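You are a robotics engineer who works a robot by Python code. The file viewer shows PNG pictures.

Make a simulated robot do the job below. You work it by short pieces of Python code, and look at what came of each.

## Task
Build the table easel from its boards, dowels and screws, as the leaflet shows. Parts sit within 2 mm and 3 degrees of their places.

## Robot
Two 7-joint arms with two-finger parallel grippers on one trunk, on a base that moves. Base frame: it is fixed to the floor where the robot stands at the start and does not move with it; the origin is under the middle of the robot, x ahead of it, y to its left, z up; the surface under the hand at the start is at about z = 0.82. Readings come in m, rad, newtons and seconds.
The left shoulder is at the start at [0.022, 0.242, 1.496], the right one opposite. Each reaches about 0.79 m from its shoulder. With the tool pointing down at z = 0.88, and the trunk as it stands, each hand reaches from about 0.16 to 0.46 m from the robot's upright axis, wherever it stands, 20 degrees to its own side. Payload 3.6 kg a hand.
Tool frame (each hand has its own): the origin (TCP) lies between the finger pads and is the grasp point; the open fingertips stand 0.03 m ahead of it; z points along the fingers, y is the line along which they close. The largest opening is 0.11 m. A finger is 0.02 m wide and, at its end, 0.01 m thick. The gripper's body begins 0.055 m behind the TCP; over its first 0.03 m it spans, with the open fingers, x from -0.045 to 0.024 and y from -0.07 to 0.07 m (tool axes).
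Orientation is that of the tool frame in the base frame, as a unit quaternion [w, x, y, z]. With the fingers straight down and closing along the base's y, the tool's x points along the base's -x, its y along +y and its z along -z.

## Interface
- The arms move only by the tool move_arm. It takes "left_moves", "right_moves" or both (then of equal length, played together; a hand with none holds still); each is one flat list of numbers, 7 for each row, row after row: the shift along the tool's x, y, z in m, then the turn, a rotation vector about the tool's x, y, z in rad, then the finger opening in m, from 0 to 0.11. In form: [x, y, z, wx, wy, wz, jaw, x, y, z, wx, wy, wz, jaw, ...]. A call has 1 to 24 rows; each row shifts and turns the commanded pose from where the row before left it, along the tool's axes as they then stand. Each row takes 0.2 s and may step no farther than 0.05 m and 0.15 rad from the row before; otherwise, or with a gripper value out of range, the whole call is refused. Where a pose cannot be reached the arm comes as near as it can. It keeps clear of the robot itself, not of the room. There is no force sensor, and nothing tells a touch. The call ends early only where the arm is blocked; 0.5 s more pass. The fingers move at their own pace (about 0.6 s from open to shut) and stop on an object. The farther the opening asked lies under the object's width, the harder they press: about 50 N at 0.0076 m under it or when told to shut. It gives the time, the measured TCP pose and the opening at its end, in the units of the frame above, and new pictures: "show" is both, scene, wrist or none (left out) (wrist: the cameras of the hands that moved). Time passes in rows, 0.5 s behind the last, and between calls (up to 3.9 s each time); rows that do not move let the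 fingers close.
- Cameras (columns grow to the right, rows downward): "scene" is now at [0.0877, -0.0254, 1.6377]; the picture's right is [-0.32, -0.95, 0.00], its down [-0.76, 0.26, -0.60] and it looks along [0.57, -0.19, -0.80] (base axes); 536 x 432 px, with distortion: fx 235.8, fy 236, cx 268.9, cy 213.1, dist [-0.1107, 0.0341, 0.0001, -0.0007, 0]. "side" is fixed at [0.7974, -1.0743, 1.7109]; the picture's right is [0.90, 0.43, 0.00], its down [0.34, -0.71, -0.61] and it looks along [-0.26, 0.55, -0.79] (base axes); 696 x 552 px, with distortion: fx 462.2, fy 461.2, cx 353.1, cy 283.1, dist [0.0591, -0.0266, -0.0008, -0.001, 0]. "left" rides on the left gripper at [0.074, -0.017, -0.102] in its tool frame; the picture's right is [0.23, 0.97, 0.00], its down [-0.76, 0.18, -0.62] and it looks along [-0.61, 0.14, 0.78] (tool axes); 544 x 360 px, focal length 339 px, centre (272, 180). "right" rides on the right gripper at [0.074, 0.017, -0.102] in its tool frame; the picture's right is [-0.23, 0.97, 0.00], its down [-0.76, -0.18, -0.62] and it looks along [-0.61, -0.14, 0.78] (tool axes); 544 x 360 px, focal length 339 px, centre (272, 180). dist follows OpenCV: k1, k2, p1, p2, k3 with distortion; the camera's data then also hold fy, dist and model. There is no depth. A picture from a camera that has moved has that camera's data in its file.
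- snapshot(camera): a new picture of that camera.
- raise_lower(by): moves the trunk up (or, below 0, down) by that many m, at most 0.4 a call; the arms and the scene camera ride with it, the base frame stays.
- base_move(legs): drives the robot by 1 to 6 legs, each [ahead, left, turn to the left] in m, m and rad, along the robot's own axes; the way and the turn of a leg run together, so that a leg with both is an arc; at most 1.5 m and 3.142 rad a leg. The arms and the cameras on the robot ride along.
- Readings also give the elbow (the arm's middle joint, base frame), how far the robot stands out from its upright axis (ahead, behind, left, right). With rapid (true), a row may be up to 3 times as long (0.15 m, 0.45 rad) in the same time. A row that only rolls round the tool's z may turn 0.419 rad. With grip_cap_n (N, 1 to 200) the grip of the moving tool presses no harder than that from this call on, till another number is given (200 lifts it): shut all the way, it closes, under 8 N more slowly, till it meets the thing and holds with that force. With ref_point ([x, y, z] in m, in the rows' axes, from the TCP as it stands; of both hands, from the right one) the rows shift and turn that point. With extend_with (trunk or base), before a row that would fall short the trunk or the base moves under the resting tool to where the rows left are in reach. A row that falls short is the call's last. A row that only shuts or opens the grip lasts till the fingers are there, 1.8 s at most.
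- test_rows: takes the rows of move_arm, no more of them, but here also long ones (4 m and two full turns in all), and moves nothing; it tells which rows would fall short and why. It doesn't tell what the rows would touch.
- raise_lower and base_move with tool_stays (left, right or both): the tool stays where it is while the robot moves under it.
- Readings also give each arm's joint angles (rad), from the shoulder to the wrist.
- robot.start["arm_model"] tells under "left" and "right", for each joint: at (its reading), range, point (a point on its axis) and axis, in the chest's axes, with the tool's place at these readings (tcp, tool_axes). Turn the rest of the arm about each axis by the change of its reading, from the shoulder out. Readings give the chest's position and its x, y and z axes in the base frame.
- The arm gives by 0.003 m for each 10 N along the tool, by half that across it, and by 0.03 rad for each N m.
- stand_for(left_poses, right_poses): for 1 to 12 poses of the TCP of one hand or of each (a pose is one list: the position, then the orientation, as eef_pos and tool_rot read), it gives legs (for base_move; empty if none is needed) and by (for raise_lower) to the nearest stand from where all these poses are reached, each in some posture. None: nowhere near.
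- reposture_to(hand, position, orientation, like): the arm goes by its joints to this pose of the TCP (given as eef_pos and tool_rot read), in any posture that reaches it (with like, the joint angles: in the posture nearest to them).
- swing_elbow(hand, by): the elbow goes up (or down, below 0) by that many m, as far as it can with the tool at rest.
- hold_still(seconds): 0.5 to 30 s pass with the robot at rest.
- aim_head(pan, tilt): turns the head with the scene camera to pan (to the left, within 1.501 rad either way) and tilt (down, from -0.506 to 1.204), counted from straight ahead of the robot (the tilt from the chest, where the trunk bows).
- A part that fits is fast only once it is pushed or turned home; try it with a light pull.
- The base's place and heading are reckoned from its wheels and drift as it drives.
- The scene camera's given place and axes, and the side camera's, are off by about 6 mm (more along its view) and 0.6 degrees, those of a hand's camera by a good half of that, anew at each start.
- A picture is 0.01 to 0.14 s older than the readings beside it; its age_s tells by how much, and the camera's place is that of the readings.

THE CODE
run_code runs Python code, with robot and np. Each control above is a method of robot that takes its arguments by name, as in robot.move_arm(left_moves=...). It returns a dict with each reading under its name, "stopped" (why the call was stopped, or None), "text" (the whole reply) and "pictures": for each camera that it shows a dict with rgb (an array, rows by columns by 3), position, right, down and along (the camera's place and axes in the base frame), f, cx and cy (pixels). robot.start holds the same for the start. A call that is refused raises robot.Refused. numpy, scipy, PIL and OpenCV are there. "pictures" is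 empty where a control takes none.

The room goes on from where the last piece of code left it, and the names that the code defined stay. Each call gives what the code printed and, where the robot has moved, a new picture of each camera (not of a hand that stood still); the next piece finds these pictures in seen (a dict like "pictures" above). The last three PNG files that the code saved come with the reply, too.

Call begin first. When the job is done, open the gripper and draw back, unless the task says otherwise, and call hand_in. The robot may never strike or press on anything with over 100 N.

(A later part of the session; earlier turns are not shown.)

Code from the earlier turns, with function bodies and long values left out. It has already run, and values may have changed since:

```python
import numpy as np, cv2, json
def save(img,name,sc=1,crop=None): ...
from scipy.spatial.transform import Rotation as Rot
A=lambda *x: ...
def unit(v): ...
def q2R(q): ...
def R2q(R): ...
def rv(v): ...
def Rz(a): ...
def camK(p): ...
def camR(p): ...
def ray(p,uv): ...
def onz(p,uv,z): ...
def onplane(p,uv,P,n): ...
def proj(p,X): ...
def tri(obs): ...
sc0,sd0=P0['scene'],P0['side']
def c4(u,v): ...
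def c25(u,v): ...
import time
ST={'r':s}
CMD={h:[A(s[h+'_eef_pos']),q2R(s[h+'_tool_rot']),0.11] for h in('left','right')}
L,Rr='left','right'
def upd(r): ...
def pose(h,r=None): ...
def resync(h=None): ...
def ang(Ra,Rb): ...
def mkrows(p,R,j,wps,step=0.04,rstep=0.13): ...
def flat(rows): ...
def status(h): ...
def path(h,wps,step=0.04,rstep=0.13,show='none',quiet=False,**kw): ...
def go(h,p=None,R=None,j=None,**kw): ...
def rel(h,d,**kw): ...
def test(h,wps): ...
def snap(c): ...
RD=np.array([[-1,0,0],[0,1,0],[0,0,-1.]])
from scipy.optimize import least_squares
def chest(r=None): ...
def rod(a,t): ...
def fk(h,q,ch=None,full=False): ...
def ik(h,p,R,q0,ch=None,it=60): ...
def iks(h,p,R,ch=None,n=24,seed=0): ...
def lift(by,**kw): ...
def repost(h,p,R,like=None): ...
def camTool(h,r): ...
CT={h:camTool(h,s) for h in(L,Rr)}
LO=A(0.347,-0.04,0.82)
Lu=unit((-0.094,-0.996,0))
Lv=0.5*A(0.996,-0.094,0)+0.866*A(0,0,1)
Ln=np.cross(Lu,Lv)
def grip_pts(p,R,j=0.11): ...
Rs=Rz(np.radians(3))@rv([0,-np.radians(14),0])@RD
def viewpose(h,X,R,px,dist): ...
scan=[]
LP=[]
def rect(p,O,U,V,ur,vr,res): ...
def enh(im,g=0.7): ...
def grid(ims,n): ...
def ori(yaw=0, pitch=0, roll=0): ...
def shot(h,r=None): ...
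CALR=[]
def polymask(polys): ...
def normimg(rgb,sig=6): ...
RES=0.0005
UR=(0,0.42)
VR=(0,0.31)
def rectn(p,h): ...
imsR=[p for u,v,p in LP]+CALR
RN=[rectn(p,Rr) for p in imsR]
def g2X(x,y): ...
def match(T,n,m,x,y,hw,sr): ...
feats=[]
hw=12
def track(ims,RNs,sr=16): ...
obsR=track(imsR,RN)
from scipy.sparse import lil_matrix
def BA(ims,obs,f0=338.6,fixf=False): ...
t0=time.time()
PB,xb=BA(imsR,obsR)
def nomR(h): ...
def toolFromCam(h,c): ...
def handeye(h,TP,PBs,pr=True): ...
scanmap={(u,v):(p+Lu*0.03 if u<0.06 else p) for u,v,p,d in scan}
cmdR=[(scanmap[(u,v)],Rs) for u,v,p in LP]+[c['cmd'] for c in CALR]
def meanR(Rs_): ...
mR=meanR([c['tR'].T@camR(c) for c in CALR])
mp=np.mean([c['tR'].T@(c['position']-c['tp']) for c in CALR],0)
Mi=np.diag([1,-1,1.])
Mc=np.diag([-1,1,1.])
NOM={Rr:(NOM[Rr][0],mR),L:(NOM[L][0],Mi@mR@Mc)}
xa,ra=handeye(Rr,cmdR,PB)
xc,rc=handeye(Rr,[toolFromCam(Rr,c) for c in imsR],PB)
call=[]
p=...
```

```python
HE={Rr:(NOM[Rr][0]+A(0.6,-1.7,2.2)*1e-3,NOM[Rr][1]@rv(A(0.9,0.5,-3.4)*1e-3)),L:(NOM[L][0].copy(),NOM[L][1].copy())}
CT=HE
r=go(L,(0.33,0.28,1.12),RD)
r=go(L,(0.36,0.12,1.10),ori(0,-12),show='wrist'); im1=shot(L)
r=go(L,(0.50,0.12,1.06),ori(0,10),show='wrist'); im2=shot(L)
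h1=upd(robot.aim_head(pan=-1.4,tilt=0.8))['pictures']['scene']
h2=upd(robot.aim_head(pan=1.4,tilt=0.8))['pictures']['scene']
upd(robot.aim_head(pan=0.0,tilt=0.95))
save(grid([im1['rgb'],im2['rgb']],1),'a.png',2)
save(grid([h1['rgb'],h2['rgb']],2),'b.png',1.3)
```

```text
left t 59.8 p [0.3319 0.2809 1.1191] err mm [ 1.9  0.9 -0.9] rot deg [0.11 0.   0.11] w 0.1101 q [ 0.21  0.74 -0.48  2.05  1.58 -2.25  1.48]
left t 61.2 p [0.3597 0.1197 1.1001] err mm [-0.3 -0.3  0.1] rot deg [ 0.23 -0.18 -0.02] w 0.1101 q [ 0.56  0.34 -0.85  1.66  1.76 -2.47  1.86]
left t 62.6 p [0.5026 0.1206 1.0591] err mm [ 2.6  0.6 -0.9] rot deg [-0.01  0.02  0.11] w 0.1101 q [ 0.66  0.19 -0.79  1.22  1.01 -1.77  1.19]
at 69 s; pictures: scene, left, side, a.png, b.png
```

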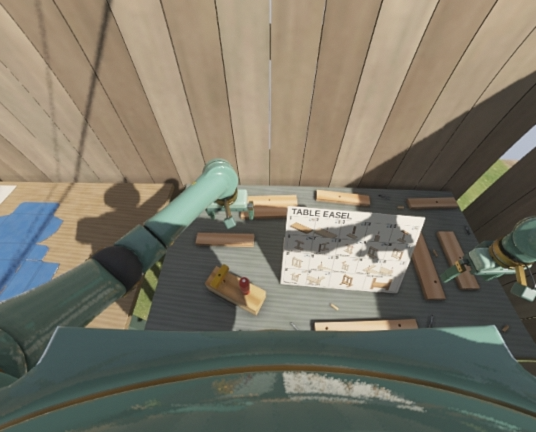

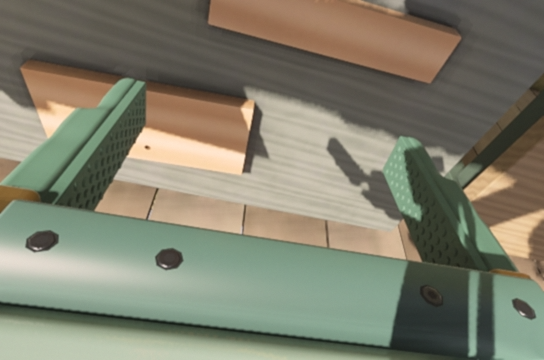

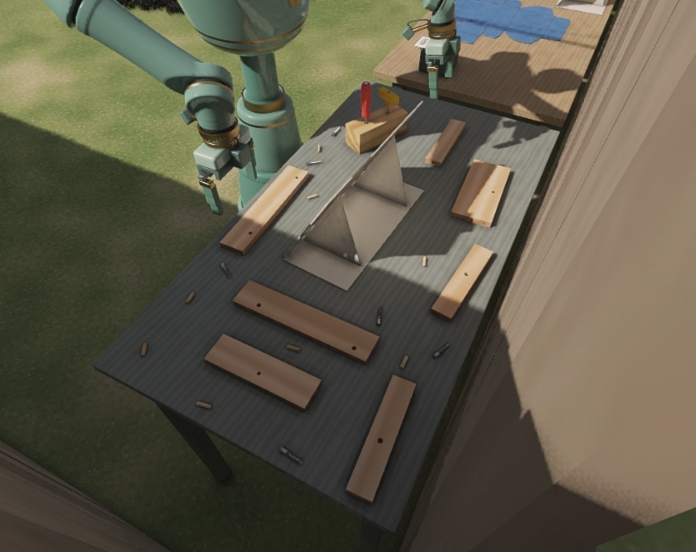

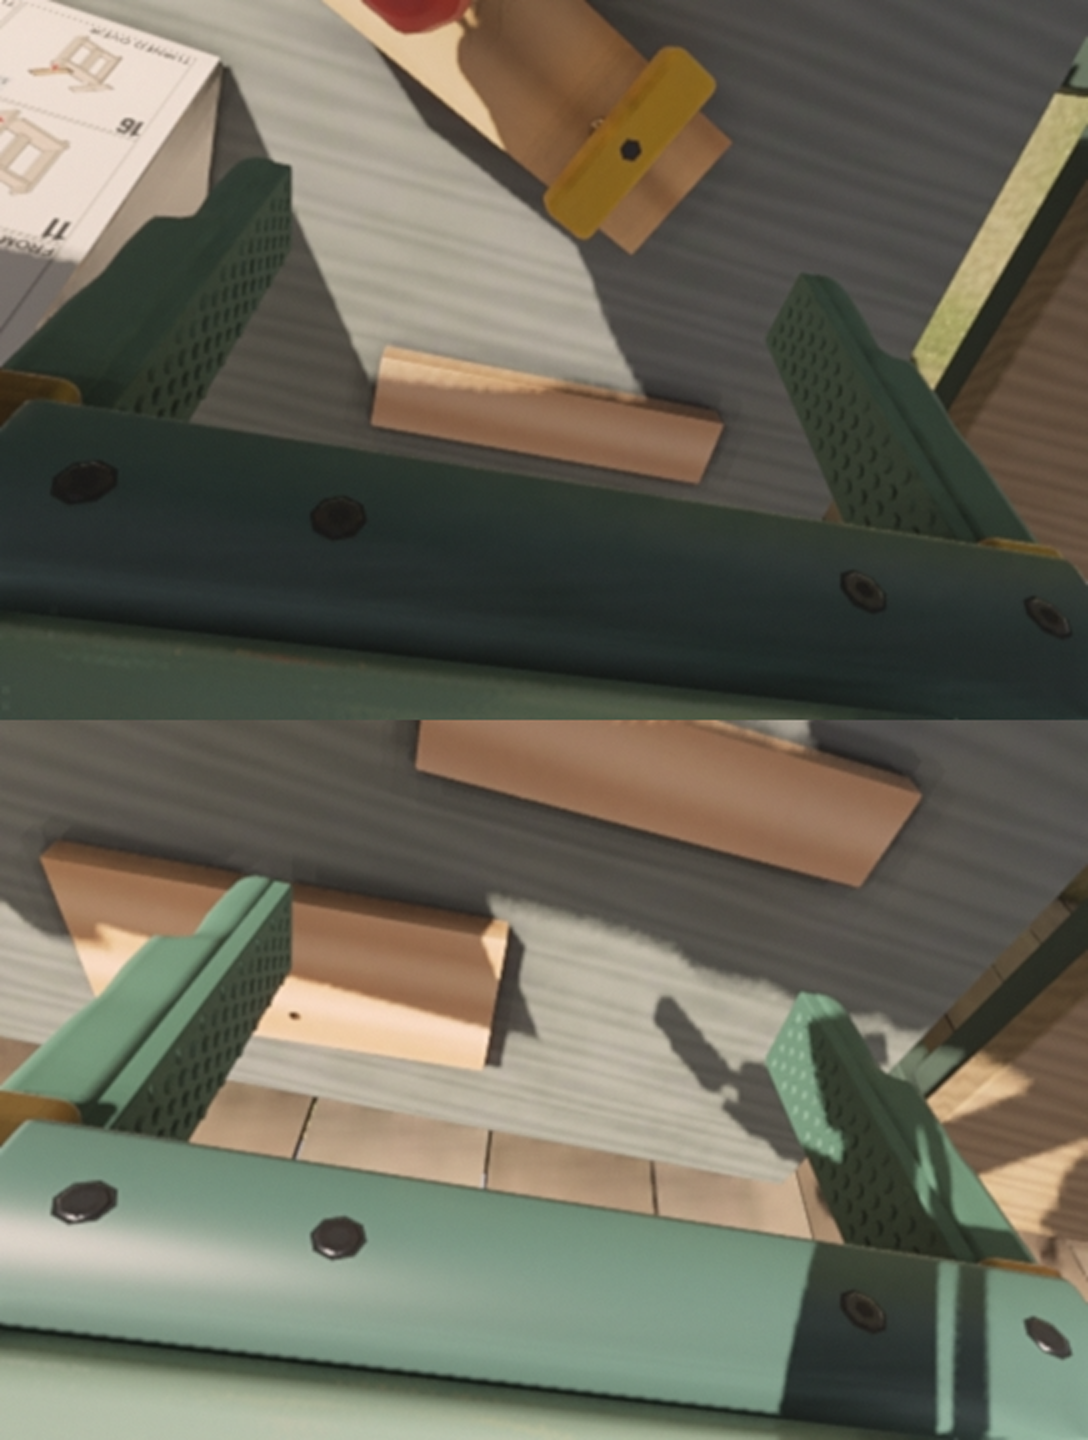

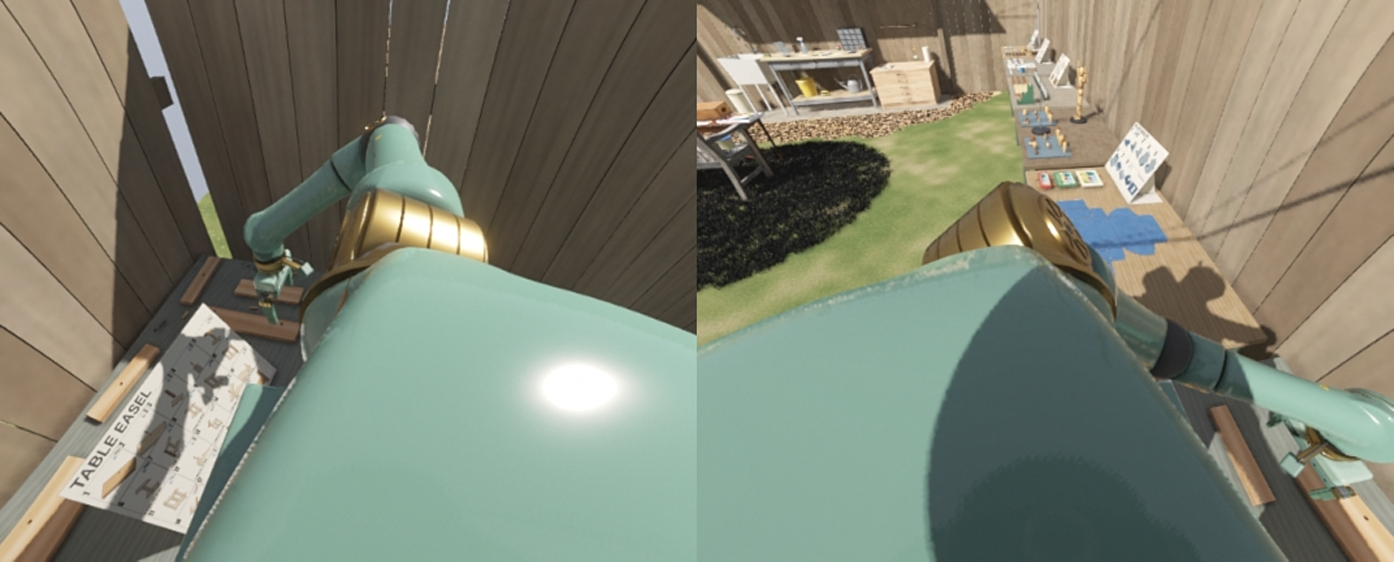

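```python
sd=seen['side']
print('fence foot',onz(sd,(0,455),0),onz(sd,(110,552),0),'leg',onz(sd,(224,478),0))
print(proj(sd,[(-0.27,0,0.2),(0,-0.27,0.2),(0,0,0.82),(0,0,0.5),(0,0,1.2)]))
print(robot.stand_for(right_poses=[[0.72,-0.3,0.84,0,0,1,0]]))
print(robot.stand_for(right_poses=[[0.72,-0.78,0.84,0,0,1,0]]))
print(robot.stand_for(left_poses=[[0.68,0.0,0.84,0,0,1,0]]))
wps=[((0.33,0.30,1.12),RD),((0.10,0.42,1.0),ori(0,-25))]
print(test(L,wps))
```

```text
fence foot [-0.5701 -1.1195  0.    ] [-0.0018 -1.1865  0.    ] leg [ 0.192  -0.8526  0.    ]
[[241.0531 237.0154]
 [259.7797 302.8278]
 [273.9913 130.9921]
 [285.7207 204.9732]
 [252.9669   0.0087]]
{'stopped': None, 'text': 'legs: []\nby: -0.6', 'legs': [], 'by': -0.6, 'pictures': {}}
{'stopped': None, 'text': 'legs: [[0.0, -0.6, 0.0], [0.0, 0.0, 1.047]]\nby: -0.3', 'legs': [[0.0, -0.6, 0.0], [0.0, 0.0, 1.047]], 'by': -0.3, 'pictures': {}}
{'stopped': None, 'text': 'legs: [[0.0, 0.0, -1.047]]\nby: -0.3', 'legs': [[0.0, 0.0, -1.047]], 'by': -0.3, 'pictures': {}}
every row is in reach
at 69 s; pictures: scene, side
```

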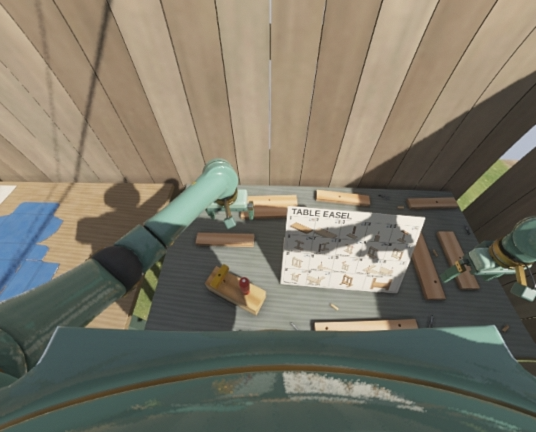

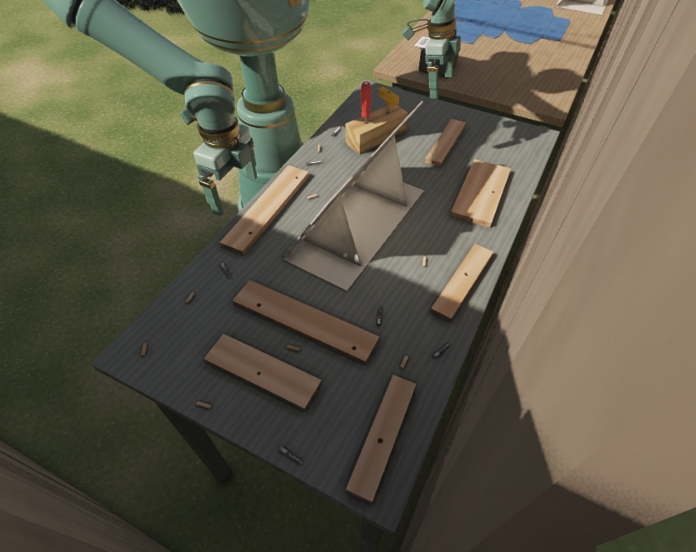

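```python
wps=[((0.33,0.30,1.12),RD),((0.08,0.40,1.0),ori(-45,-12)),((0.0,0.36,0.95),ori(-50,-12))]
print(test(L,wps))
r=path(L,wps); im1=shot(L)
save(im1['rgb'],'a.png',2)
```

```text
every row is in reach
left t 73.3 p [0.0019 0.36   0.9483] err mm [ 1.9  0.  -1.7] rot deg [-0.11  0.09 -0.07] w 0.1101 q [-0.77  0.98 -0.56  2.01  0.54 -1.26  0.43]
at 73 s; pictures: scene, left, side, a.png
```

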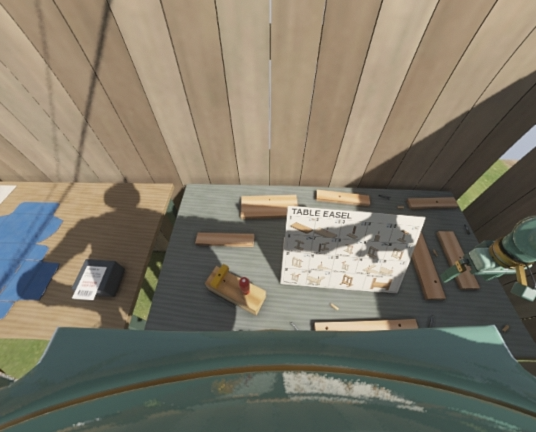

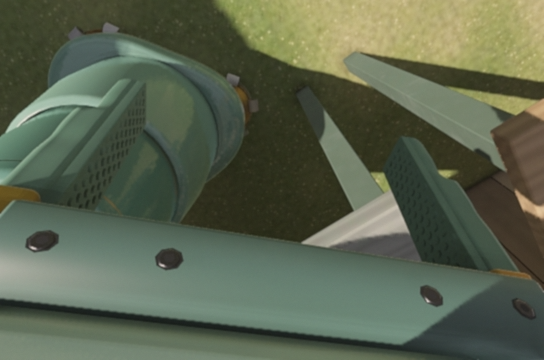

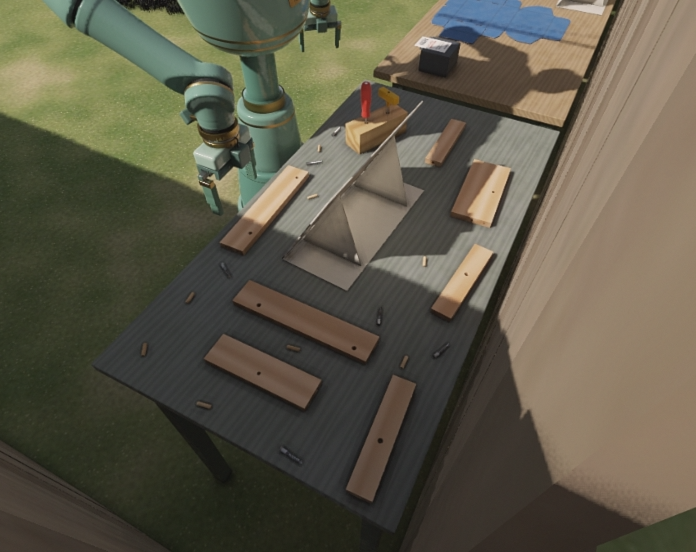

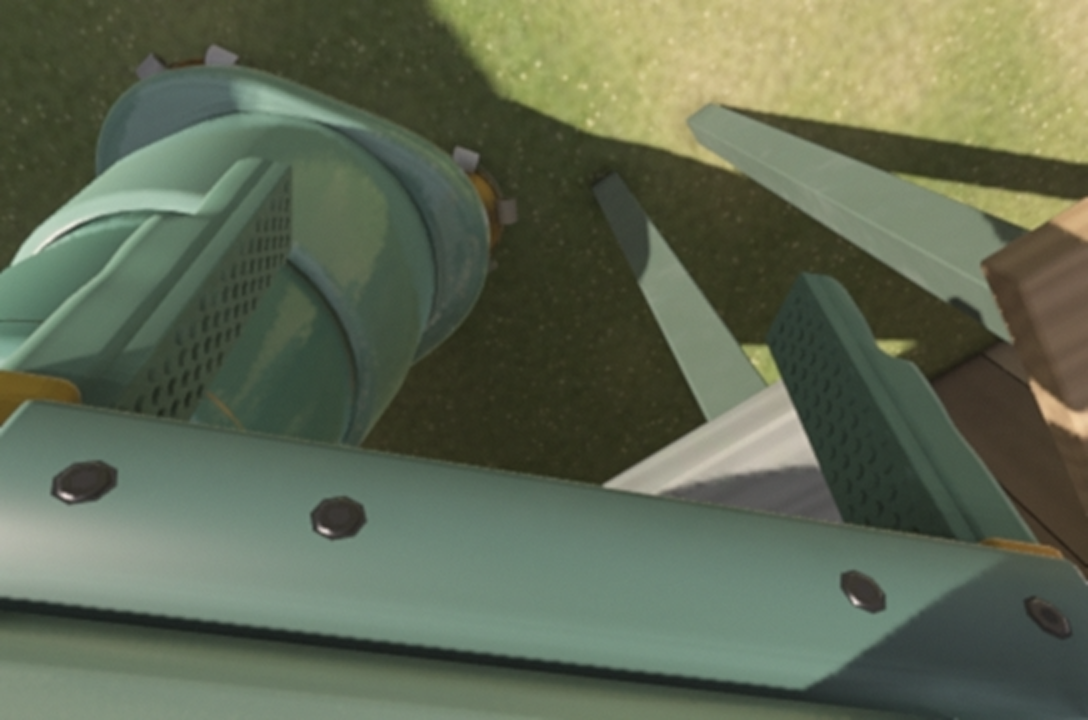

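```python
def fix(c):
    """camera pose from fused tool pose and calibrated hand-eye"""
    h=c['h']; p1,R1=c['tp'],c['tR']; p2,R2=toolFromCam(h,c); p3,R3=c['cmd']
    R=meanR([R1,R1,R2]); p=0.72*p1+0.28*p2
    if np.linalg.norm(p3-p)<0.0018 and c.get('free',True): p=0.6*p+0.4*p3
    d=dict(c); d['P'],d['R']=p,R; d['position']=p+R@HE[h][0]; M=R@HE[h][1]; d['right'],d['down'],d['along']=M.T; d['raw']=c
    return d
c=fix(im1)
for nm,uv,z in [('leg',(303,90),0),('leg2',(352,58),0),('wheel',(254,105),0.04),('wheel',(233,79),0.04),('wheel',(110,28),0.04),('wheel',(75,34),0.04),('base edge',(244,135),0.12),('base edge',(210,180),0.12),('table edge',(303,243),0.82),('table edge',(388,190),0.82),('tab2 corner',(492,131),0.82)]:
    print(nm,onz(c,uv,z))
```

```text
leg [0.224  0.3664 0.    ]
leg2 [0.2366 0.5381 0.    ]
wheel [0.1593 0.2229 0.04  ]
wheel [0.0615 0.2223 0.04  ]
wheel [-0.2444  0.0464  0.04  ]
wheel [-0.2911 -0.0394  0.04  ]
base edge [0.1945 0.1578 0.12  ]
base edge [ 0.2429 -0.0176  0.12  ]
table edge [0.1288 0.3057 0.82  ]
table edge [0.1288 0.3924 0.82  ]
tab2 corner [0.1335 0.4817 0.82  ]
at 73 s; pictures: none, as the robot has not moved
```

```python
def drive(legs,**kw):
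    old={h:(CMD[h][0].copy(),CMD[h][1].copy()) for h in(L,Rr)}; b0=A(ST['r']['robot x, y, heading'])
    r=upd(robot.base_move(legs=[[float(x) for x in l] for l in legs],**kw)); resync()
    print('base',r['robot x, y, heading'],'L',r['left_eef_pos'],'R',r['right_eef_pos']); return r
path(L,[((0.08,0.40,1.02),ori(-45,-12)),((0.30,0.30,1.14),ori(0,10))])
go(Rr,(0.28,-0.35,1.14),ori(0,10))
drive([[-0.01,-0.36,0]])
```

```text
left t 75.8 p [0.3002 0.2996 1.139 ] err mm [ 0.2 -0.4 -1. ] rot deg [ 0.01 -0.21 -0.11] w 0.1101 q [ 0.    0.94 -0.39  2.28  1.36 -1.95  1.4 ]
right t 77.4 p [ 0.2802 -0.3487  1.1402] err mm [0.2 1.3 0.2] rot deg [-0.33 -0.1  -0.14] w 0.1099 q [ 0.3   1.4  -0.89  2.3   1.27 -1.37  1.36]
base [-0.0125, -0.3571, 0.005] L [0.2881, -0.0554, 1.139] R [0.2696, -0.7043, 1.1399]
at 80 s; pictures: scene, right, left, side
```

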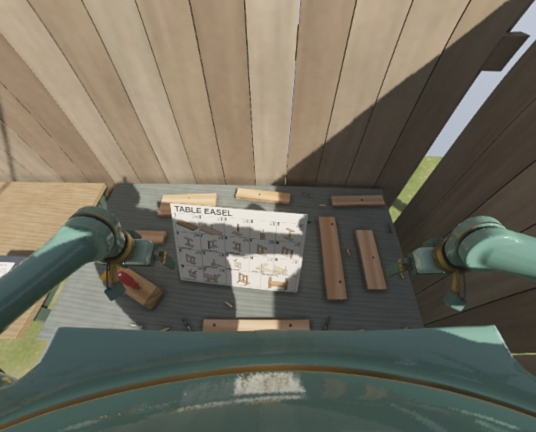

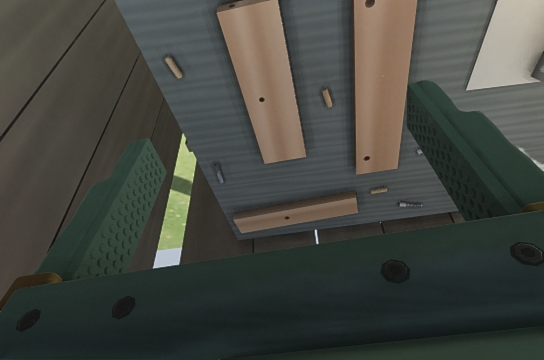

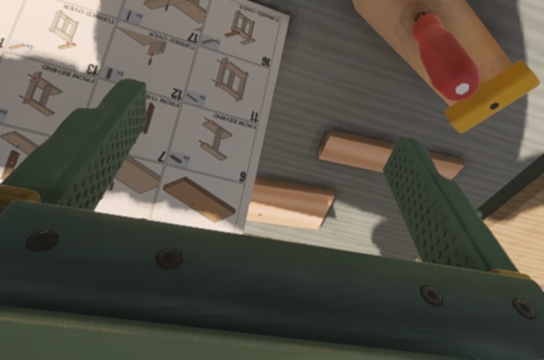

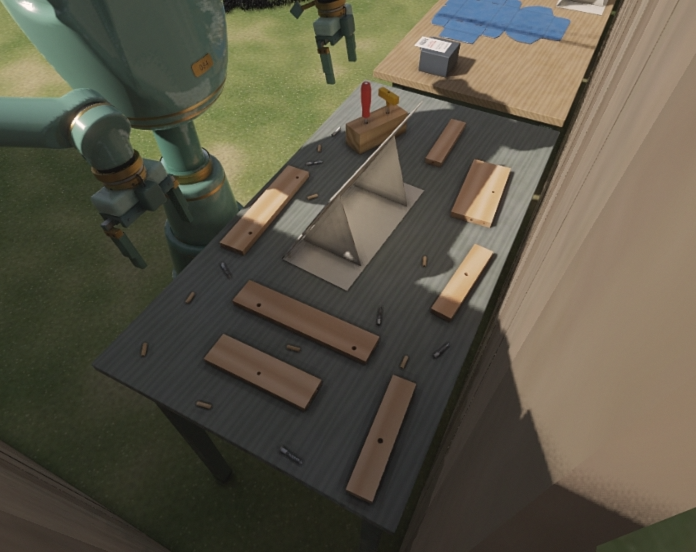

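```python
tx=test(L,call); print(tx)
CALL=[]
if 'every row' in tx:
    for p,R in call:
        go(L,p,R,quiet=True); upd(robot.hold_still(seconds=0.5)); CALL.append(shot(L))
    status(L)
    RNL=[rectn(p,L) for p in CALL]
    obsL=track(CALL,RNL,sr=30); print([len(o) for o in obsL])
```

```text
every row is in reach
left t 110.3 p [ 0.3324 -0.1591  1.1083] err mm [-0.1698 -0.196  -1.1861] rot deg [-0.01 -0.25  0.11] w 0.1101 q [ 0.74  0.85 -1.33  2.13  1.19 -1.7   1.78]
[43, 75, 79, 98, 61, 58, 47, 23, 22, 39, 37, 39, 51, 32, 38, 62]
at 110 s; pictures: scene, left, side
```

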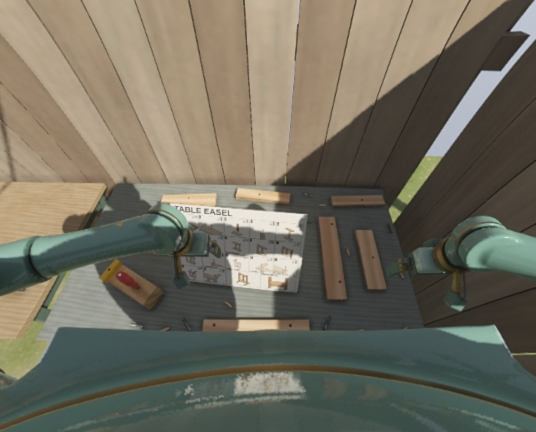

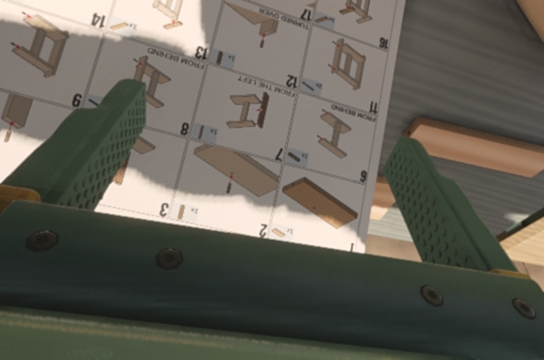

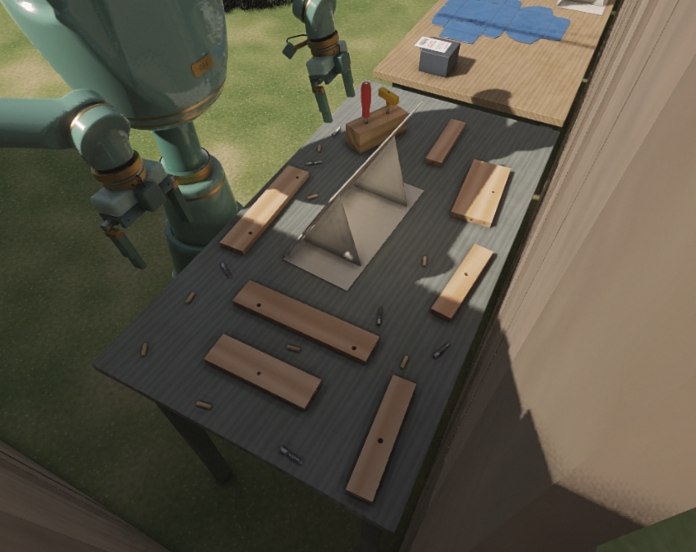

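```python
PA,xb=BA(imsR+CALL,obsR+obsL,fixf=True); PBL=PA[len(imsR):]
print('cmd'); xa,ra=handeye(L,[c['cmd'] for c in CALL],PBL)
print('cam'); xc,rc=handeye(L,[toolFromCam(L,c) for c in CALL],PBL)
print('tcp'); xt,rt=handeye(L,[(c['tp'],c['tR']) for c in CALL],PBL)
def fusedpose(c):
    h=c['h']; p2,R2=toolFromCam(h,c); return 0.72*c['tp']+0.28*p2, meanR([c['tR'],c['tR'],R2])
print('fused'); xf,rf=handeye(L,[fusedpose(c) for c in CALL],PBL)
print('fusedR'); xfR,rfR=handeye(Rr,[toolFromCam(Rr,c) for c in imsR[:20]]+[fusedpose(c) for c in CALR],PA[:len(imsR)])
print(np.mean([c['tR'].T@(c['position']-c['tp']) for c in CALL],0))
save(np.hstack([sd0['rgb'][70:300,260:460],seen['side']['rgb'][70:300,260:460]]),'a.png',3)
```

```text
rms px 0.1304333130380085 med 0.052201831895857254 df,k1 [ 0.     -0.0017]
cmd
x [ 0.24 -1.12 -1.88  4.68  1.09  1.5  -6.97  0.98  0.39  1.01  4.67 -5.61  9.33] 
 sd [0.41 0.38 0.92 1.02 1.33 1.31] res mm [0.4401 0.366  0.3466] mrad [2.0842 2.2545 2.5057]
cam
x [-0.59 -0.53 -2.02  5.38 -0.45  0.8  -5.49  0.19 -0.23  1.4   4.51 -5.63 11.17] 
 sd [0.34 0.32 0.77 0.85 1.11 1.08] res mm [0.4668 0.7055 0.4704] mrad [0.7154 1.4254 1.16  ]
tcp
x [ 0.4  -1.2  -2.14  5.54  0.55  1.65 -4.39  0.34 -0.61  1.2   4.49 -5.78 11.25] 
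 sd [0.35 0.33 0.8  0.88 1.15 1.12] res mm [0.4067 0.414  0.6656] mrad [1.0509 1.9233 1.3487]
fused
x [ 0.13 -1.   -2.1   5.44  0.21  1.36 -4.77  0.23 -0.49  1.27  4.49 -5.74 11.22] 
 sd [0.3  0.28 0.67 0.74 0.97 0.95] res mm [0.2745 0.4146 0.5561] mrad [0.8307 1.6717 1.1244]
fusedR
x [ 0.81 -1.78  2.05  1.02  0.45 -3.32 -3.93 -0.35 -5.66  3.32 -2.03 -6.4   8.63] 
 sd [0.29 0.29 0.53 0.74 0.77 0.71] res mm [0.6767 0.5396 0.5902] mrad [1.2716 1.0605 1.0228]
[ 0.0744 -0.0175 -0.1021]
at 110 s; pictures: a.png
```

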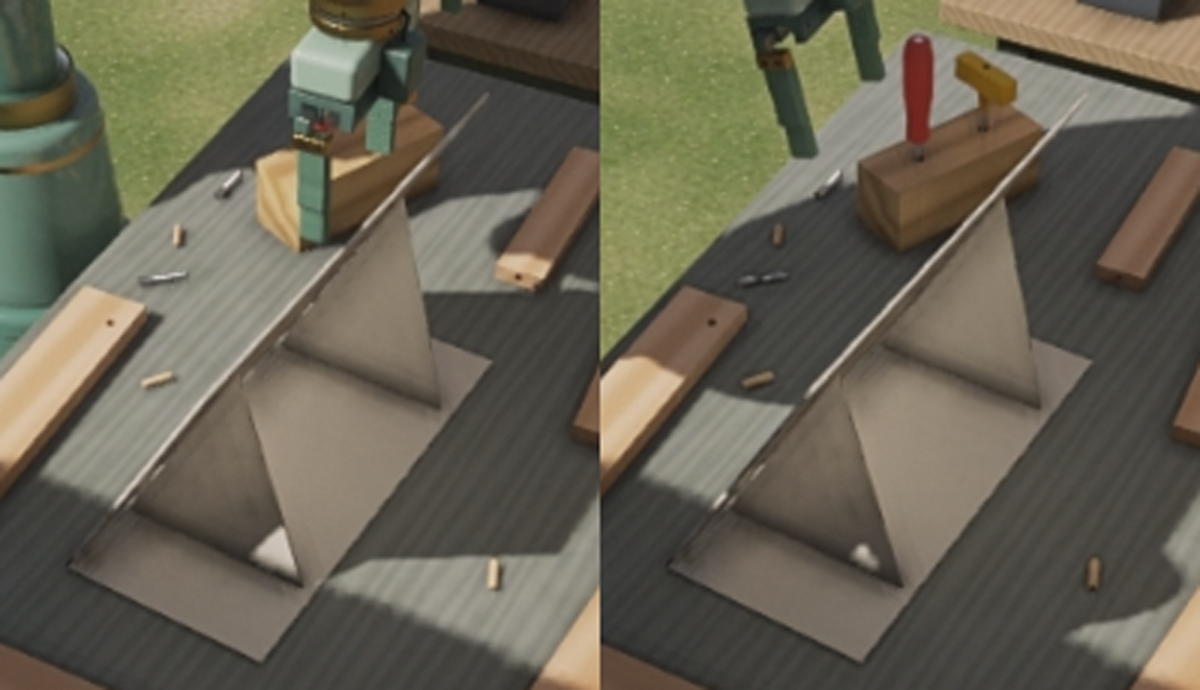

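```python
TPs={Rr:[toolFromCam(Rr,c) for c in imsR[:20]]+[fusedpose(c) for c in CALR],L:[fusedpose(c) for c in CALL]}
PBs={Rr:PA[:len(imsR)],L:PBL}
def resj(x):
    out=[]
    for k,h in enumerate((Rr,L)):
        ce,Re=NOM[h][0]+x[6*k:6*k+3]*1e-3,NOM[h][1]@rv(x[6*k+3:6*k+6]*1e-3)
        G=rv(A(x[12],x[13],x[14+k])*1e-3); t=A(x[16+2*k],x[17+2*k],x[20])*1e-3
        for i,((p,R),(c,Rc)) in enumerate(zip(TPs[h],PBs[h])):
            cw=A(.4,-.25,1)+(1+x[21]*1e-3)*G@(c-A(.4,-.25,1))+t; Rt=G@Rc@Re.T; pt=cw-Rt@ce
            w=0.6 if (h==Rr and i<20) else 1
            out.append(w*np.r_[(pt-p)*1e3,Rot.from_matrix(Rt@R.T).as_rotvec()*1e3*0.35])
    return np.concatenate(out)
o=least_squares(resj,np.zeros(22)); print(o.x.round(2),o.fun.std()); print((np.sqrt(np.diag(np.linalg.inv(o.jac.T@o.jac)))*o.fun.std()).round(2))
for k,h in enumerate((Rr,L)): HE[h]=(NOM[h][0]+o.x[6*k:6*k+3]*1e-3,NOM[h][1]@rv(o.x[6*k+3:6*k+6]*1e-3))
print(HE)
def look(h,p=None,R=None,j=None,**kw):
    if p is not None or R is not None or j is not None: go(h,p,R,j,quiet=True,**kw)
    upd(robot.hold_still(seconds=0.5)); return fix(shot(h))
def lookat(h,X,R,dist,px=(275,90),**kw): return look(h,viewpose(h,A(X),R,px,dist),R,**kw)
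go(L,(0.28,-0.05,1.14),ori(0,10))
wps=[((0.30,-0.70,1.0),ori(0,0)),((0.36,-0.68,0.98),ori(0,-10))]
print(test(Rr,wps))
v1=look(Rr,(0.36,-0.68,1.04),ori(0,-10))
v2=lookat(Rr,(0.335,-0.74,0.83),ori(0,15),0.2)
v3=lookat(Rr,(0.32,-0.58,0.83),ori(0,15),0.2)
save(grid([v1['rgb'][:290],v2['rgb'][:290],v3['rgb'][:290]],1),'a.png',2)
```

```text
[ 0.75 -1.79  1.67  1.25  0.48 -3.73  0.04 -0.97 -1.26  5.25  0.36  1.86 -4.21  0.08 -5.4  -0.69  3.18 -2.03  1.33  4.75 -6.12  9.19] 0.3814113552875992
[0.23 0.24 0.33 0.45 0.66 0.61 0.23 0.24 0.35 0.46 0.77 0.71 0.38 0.41 0.78 0.95 0.21 0.22 0.24 0.24 0.27 0.84]
{'right': (array([ 0.0742,  0.0152, -0.1003]), array([[-0.2236, -0.7631, -0.6063],
       [ 0.9747, -0.1739, -0.1406],
       [ 0.0019, -0.6224,  0.7827]])), 'left': (array([ 0.0735, -0.018 , -0.1033]), array([[ 0.2256, -0.7651, -0.603 ],
       [ 0.9742,  0.1763,  0.1407],
       [-0.0014, -0.6192,  0.7852]]))}
left t 111.6 p [ 0.2797 -0.0515  1.1393] err mm [-0.3 -1.5 -0.7] rot deg [-0.1   0.02 -0.12] w 0.1101 q [ 0.69  1.28 -1.27  2.31  1.28 -1.48  1.52]
every row is in reach
at 117 s; pictures: scene, right, left, side, a.png
```

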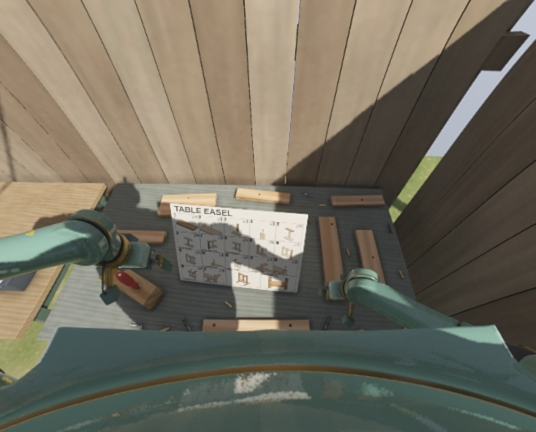

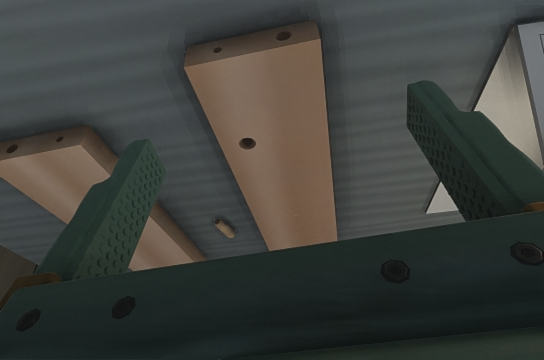

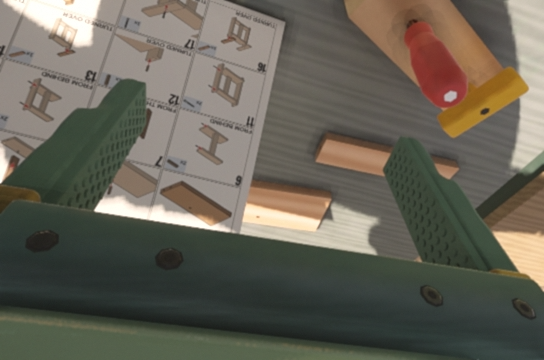

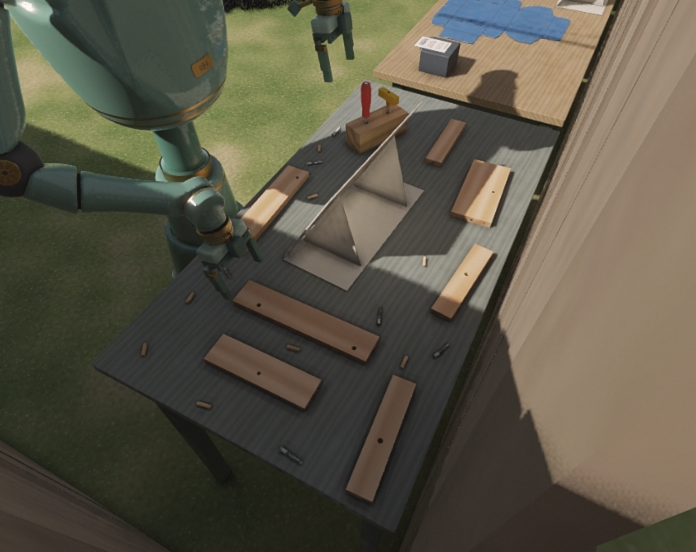

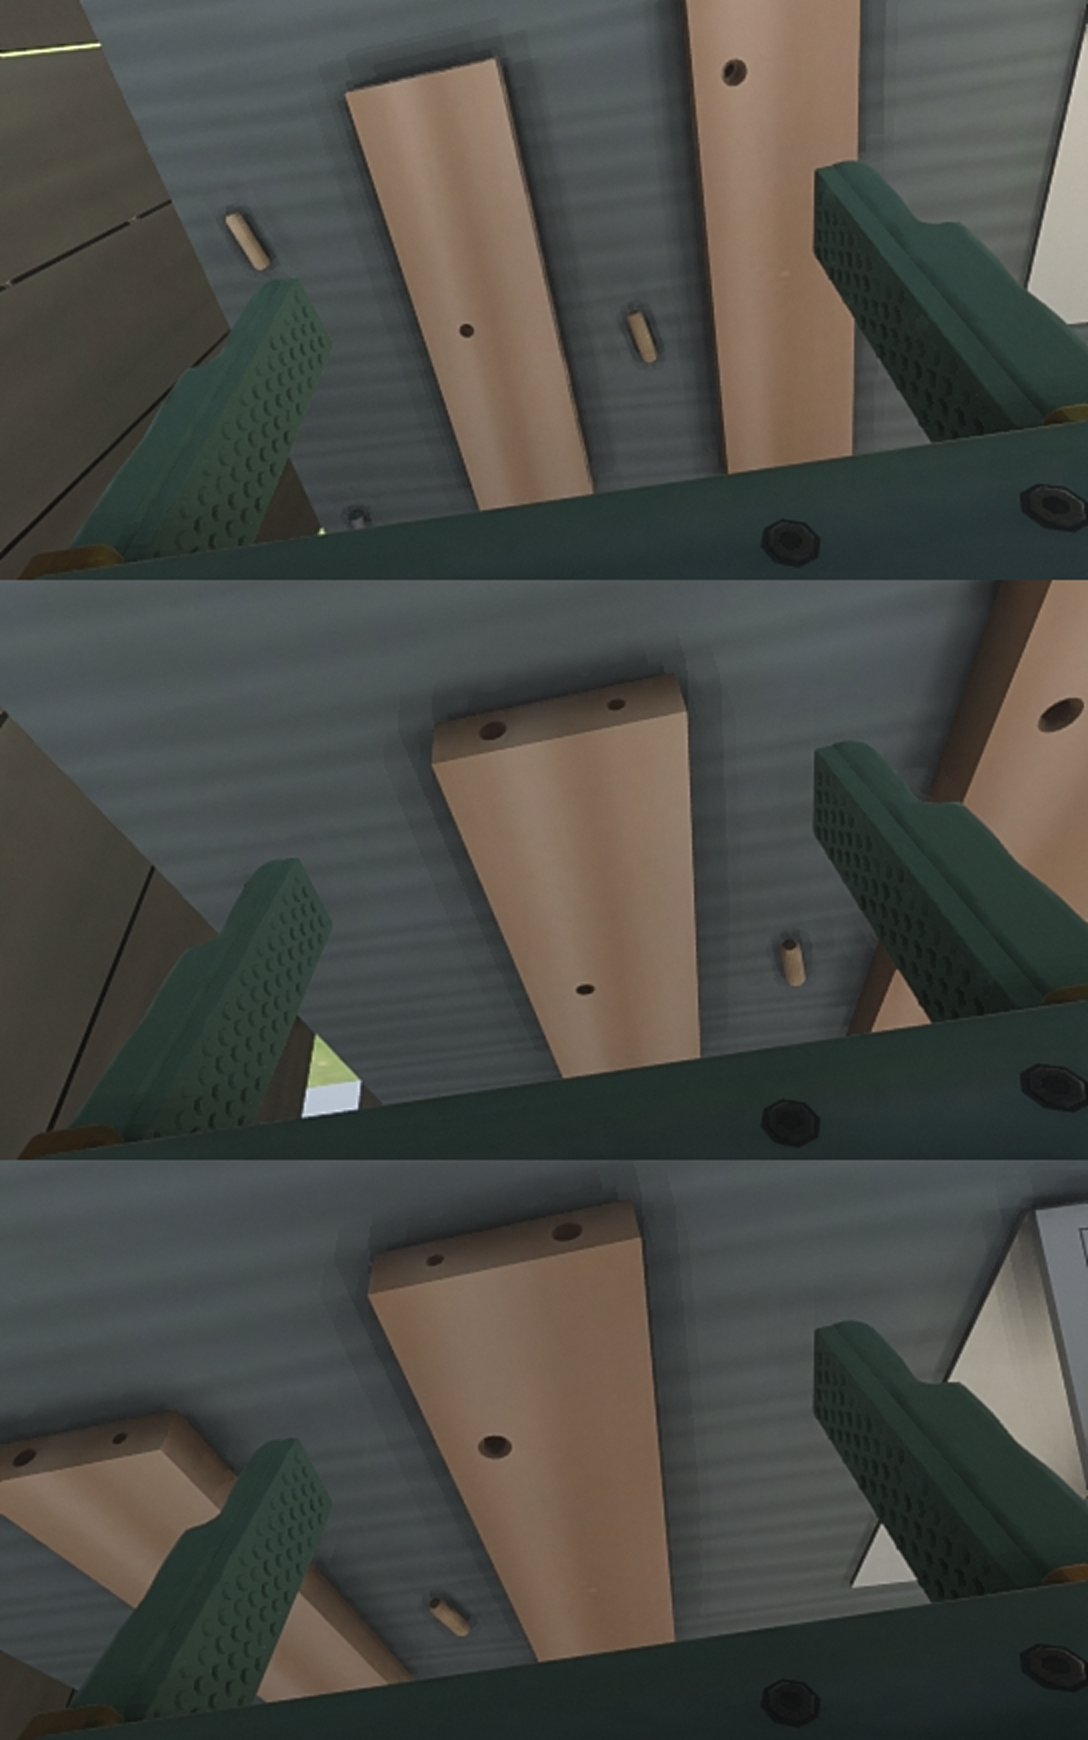

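```python
from scipy.ndimage import map_coordinates
def T4(p,R):
    T=np.eye(4);T[:3,:3]=R;T[:3,3]=p;return T
def ap(T,X): return np.asarray(X,float)@T[:3,:3].T+T[:3,3]
inv=np.linalg.inv
def pj(c,X):
    if 'dist' in c: return proj(c,X)
    if 'M' not in c: c['M']=camR(c)
    Xc=(np.atleast_2d(X)-c['position'])@c['M']; return Xc[:,:2]/np.maximum(Xc[:,2:],1e-3)*c['f']+[c['cx'],c['cy']]
def perp(a):
    a=unit(a); u=unit(np.cross(a,[1,0,0] if abs(a[0])<0.8 else [0,1,0])); return u,np.cross(a,u)
def boxsamples(d,ds=0.004,nfix=None):
    # points, tangents, the two face normals
    P=[];Tn=[];N1=[];N2=[];E=np.eye(3)
    for i in range(3):
        j,k=(i+1)%3,(i+2)%3; n=nfix[i] if nfix else max(4,int(d[i]/ds))
        t=(np.arange(n)+1)/(n+1)-0.5
        for sj in(-1,1):
            for sk in(-1,1):
                P.append(np.outer(t*d[i],E[i])+E[j]*sj*d[j]/2+E[k]*sk*d[k]/2); Tn.append(np.tile(E[i],(n,1))); N1.append(np.tile(E[j]*sj,(n,1))); N2.append(np.tile(E[k]*sk,(n,1)))
    return [np.vstack(x) for x in(P,Tn,N1,N2)]
def circsamples(c,a,r,n=20):
    u,v=perp(a); t=np.arange(n)*2*np.pi/n
    return [c+r*(np.outer(np.cos(t),u)+np.outer(np.sin(t),v)),-np.outer(np.sin(t),u)+np.outer(np.cos(t),v),np.tile(a,(n,1)),np.tile(a,(n,1))]
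def partsamples(d,holes,nfix=None):
    S=[boxsamples(d,nfix=nfix)]+[circsamples(A(c),A(a),r) for c,a,r in holes]
    kind=np.concatenate([np.full(len(x[0]),i) for i,x in enumerate(S)])
    return [np.vstack([x[i] for x in S]) for i in range(4)]+[kind]
def raybox(o,X,T,d,sh=0.0004):
    Ti=inv(T); ol=ap(Ti,o); D=ap(Ti,X)-ol; h=np.asarray(d)/2-sh
    with np.errstate(all='ignore'):
        t1=(-h-ol)/D;t2=(h-ol)/D
    tn=np.minimum(t1,t2).max(1);tf=np.maximum(t1,t2).min(1)
    return (tn<tf)&(tn<0.995)&(tf>0)
def gripboxes(p,R,w):
    T=T4(p,R); B=[]
    for sy in(-1,1):
        B.append((T@T4((0,sy*(w/2+0.006),0.015),np.eye(3)),(0.024,0.014,0.034)))
        B.append((T@T4((0,sy*(w/2+0.009),-0.027),np.eye(3)),(0.026,0.02,0.058)))
    B.append((T@T4((-0.010,0,-0.07),np.eye(3)),(0.072,0.15,0.034)))
    return B
def prep(c):
    if 'lg' not in c:
        f=c['rgb'].astype(np.float32); c['lg']=cv2.GaussianBlur(np.sqrt(f+4),(0,0),0.6)
    return c['lg']
def edgesearch(c,uv,nrm,sr):
    lg=prep(c); ts=np.arange(-sr-1,sr+1.01,0.25); tg=np.c_[nrm[:,1],-nrm[:,0]]; G=0
    for o_ in(-0.7,0,0.7):
        Q=uv[:,None,:]+ts[None,:,None]*nrm[:,None,:]+o_*tg[:,None,:]
        G=G+np.stack([map_coordinates(lg[...,k],[Q[...,1],Q[...,0]],order=1,mode='nearest') for k in range(3)],-1)/3
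    D=G[:,6:]-G[:,:-6]; tt=ts[3:-3]
    lum=D.mean(-1); ch=D-lum[...,None]; g=np.sqrt(lum**2+5*(ch**2).sum(-1))
    gw=g*np.exp(-0.5*(tt/(sr*1.0))**2); loc=np.zeros_like(g,bool); loc[:,1:-1]=(g[:,1:-1]>=g[:,:-2])&(g[:,1:-1]>=g[:,2:])
    i=np.argmax(gw*loc,1); i=np.clip(i,2,len(tt)-3); k=np.arange(len(uv))
    a,b,cc=g[k,i-2],g[k,i],g[k,i+2]; den=a-2*b+cc; off=np.where(den<-1e-6,(a-cc)/(2*np.minimum(den,-1e-6)),0).clip(-1,1)*0.5
    return tt[i]+off,b*loc[k,i]
def efit(model,x0,views,srs=(8,5,3,2,1.5),prior=None,viewfree=True,occl=(),pr=True,gmin=0.5,holew=2.0):
    """model(x)-> list of (T,dims,holes). x in mm / mrad-like units"""
    x=np.array(x0,float); nx=len(x); nv=len(views); y=np.zeros(6*nv if viewfree and nv>1 else 0)
    nf=[[max(4,int(di/0.004)) for di in d] for T,d,hs in model(x)]
    def world(x):
        out=[[],[],[],[],[]]
        for (T,d,hs),n in zip(model(x),nf):
            S=partsamples(d,hs,n); out[0].append(ap(T,S[0]))
            for i in(1,2,3): out[i].append(S[i]@T[:3,:3].T)
            out[4].append(S[4])
        return [np.concatenate(o) for o in out]
    def vpj(k,X,y):
        c=views[k]
        if len(y):
            e=y[6*k:6*k+6]*1e-3; X=(X-c['P']-e[:3])@rv(e[3:])+c['P']
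        return pj(c,X)
    for sr in srs:
        P,Tn,N1,N2,kind=world(x); O=[]
        for k,c in enumerate(views):
            V=c['position']-P; V/=np.linalg.norm(V,axis=1)[:,None]; d1,d2=(V*N1).sum(1),(V*N2).sum(1)
            ok=(np.maximum(d1,d2)>0.12)&(((P-c['position'])@c['along'])>0.03)
            for T,d in [(T,d) for T,d,hs in model(x)]+list(occl)+(gripboxes(c['P'],c['R'],c['w']) if 'P' in c else []): ok&=~raybox(c['position'],P,T,d)
            uv=vpj(k,P,y); H,W=c['rgb'].shape[:2]; ok&=(uv[:,0]>3)&(uv[:,0]<W-4)&(uv[:,1]>3)&(uv[:,1]<H-4)
            idx=np.where(ok)[0]
            if len(idx)==0: O.append((idx,np.zeros((0,2)),np.zeros((0,2)),np.zeros(0))); continue
            tg=vpj(k,P[idx]+Tn[idx]*1e-4,y)-uv[idx]; tg/=np.linalg.norm(tg,axis=1)[:,None]; nrm=np.c_[-tg[:,1],tg[:,0]]
            off,g=edgesearch(c,uv[idx],nrm,sr); w=np.clip(g/1.5,0,1)*(g>gmin)*np.where(kind[idx]>0,holew if sr<=3 else 0.3,1)
            # an edge next to a face seen edge-on is ambiguous
            w*=np.where((kind[idx]==0)&(np.minimum(d1,d2)[idx]>-0.02)&(np.minimum(d1,d2)[idx]<0.12),0.3,1)
            O.append((idx,uv[idx]+off[:,None]*nrm,nrm,w))
        def res(z,raw=False):
            P=world(z[:nx])[0]; out=[]
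            for k,(idx,q,nrm,w) in enumerate(O):
                if len(idx): 
                    e=((vpj(k,P[idx],z[nx:])-q)*nrm).sum(1); out.append(e[w>0] if raw else e*w)
            if raw: return np.concatenate(out)
            e=np.concatenate(out); sc=max(0.35,sr/5); e=np.sign(e)*sc*np.sqrt(np.log1p((e/sc)**2))
            pri=(z[:nx]-x0)/(A(prior) if prior is not None else 100.)
            return np.r_[e*0.7,pri,z[nx:]/np.tile([.4,.4,.4,1.3,1.3,1.3],len(y)//6)]
        o=least_squares(res,np.r_[x,y],diff_step=None,max_nfev=12); x,y=o.x[:nx],o.x[nx:]
    e=res(o.x,True); efit.O=O; efit.y=y; efit.sd=np.sqrt(np.diag(inv(o.jac.T@o.jac)))[:nx]
    if pr: print('fit n',len(e),'med px',np.median(abs(e)).round(2),'in',(abs(e)<0.6).mean().round(2),'x',x.round(2),'sd',efit.sd.round(2))
    return x
def overlay(c,parts,sc=2,crop=None,pts=(),gain=1.0):
    im=cv2.resize(np.clip(c['rgb']*gain,0,255).astype(np.uint8),None,fx=sc,fy=sc,interpolation=cv2.INTER_CUBIC)
    for T,d,hs in parts:
        S=partsamples(d,hs); P=ap(T,S[0]); V=c['position']-P
        ok=(np.maximum((V*(S[2]@T[:3,:3].T)).sum(1),(V*(S[3]@T[:3,:3].T)).sum(1))>0)&((-V@c['along'])>0.02)
        for T2,d2,_ in parts: ok&=~raybox(c['position'],P,T2,d2)
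        if ok.any():
            for u in pj(c,P[ok]): cv2.circle(im,tuple(int(t) for t in np.clip(((u+.5)*sc-.5)*8,-1e6,1e6)),8,(0,255,255),-1,cv2.LINE_AA,3)
    for X in pts:
        u=(pj(c,A(X))[0]+.5)*sc-.5; cv2.drawMarker(im,(int(round(u[0])),int(round(u[1]))),(255,0,255),cv2.MARKER_CROSS,9,1)
    if crop: im=im[int(crop[1]*sc):int(crop[3]*sc),int(crop[0]*sc):int(crop[2]*sc)]
    return im
for nm,ob in dict(railA=[(v1,(173,47)),(v2,(216,92))],railB=[(v1,(248,29)),(v2,(343,66))],railhole=[(v1,(233,165)),(v2,(292,204))],uphole=[(v1,(367,36)),(v2,(530,67)),(v3,(247,143))],dowel=[(v1,(321,168)),(v2,(396,191)),(v3,(225,228))]).items(): print(nm,tri(ob))
print([onz(v3,u,0.838) for u in [(184,67),(320,38),(337,240)]], onz(v2,(349,239),0.838))
sd=seen['side']
print([onz(sd,c25(*u),0.838) for u in [(358,686),(311,746),(563,868),(604,798)]])
print([onz(sd,c25(*u),0.838) for u in [(427,550),(384,600),(714,752),(748,690)]])
```

```text
railA (array([ 0.3211, -0.769 ,  0.8385]), [0.0004, 0.0004])
railB (array([ 0.3219, -0.7011,  0.8389]), [0.0007, 0.0007])
railhole (array([ 0.4428, -0.7487,  0.8385]), [0.0001, 0.0001])
uphole (array([ 0.349 , -0.6037,  0.8389]), [0.0004, 0.0002, 0.0003])
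dowel (array([ 0.4717, -0.6606,  0.8247]), [0.0001, 0.0002, 0.0002])
[array([ 0.2885, -0.6194,  0.838 ]), array([ 0.2901, -0.5514,  0.838 ]), array([ 0.5068, -0.5572,  0.838 ])] [ 0.523  -0.7056  0.838 ]
[array([ 0.311 , -0.7158,  0.838 ]), array([ 0.3102, -0.7813,  0.838 ]), array([ 0.5545, -0.7849,  0.838 ]), array([ 0.5554, -0.7181,  0.838 ])]
[array([ 0.2811, -0.5619,  0.838 ]), array([ 0.278 , -0.6287,  0.838 ]), array([ 0.6194, -0.6409,  0.838 ]), array([ 0.6209, -0.5727,  0.838 ])]
at 117 s; pictures: none, as the robot has not moved
```

```python
vs=[((0.50,-0.70,1.02),ori(0,-5)),((0.50,-0.62,0.97),ori(0,12)),((0.45,-0.72,0.98),ori(35,5)),((0.40,-0.66,0.93),ori(20,0))]
print(test(Rr,vs))
lift(-0.12)
print(test(Rr,vs))
```

```text
every row is in reach
STOPPED: the arm was blocked; the commanded pose is now the measured one
chest [-0.0064, -0.3557, 1.4446] [0.9999, 0.0041, -0.0134] L [0.2794, -0.0509, 1.0826] R [0.2949, -0.5782, 0.8507]
every row is in reach
at 119 s; pictures: scene, right, left, side
```

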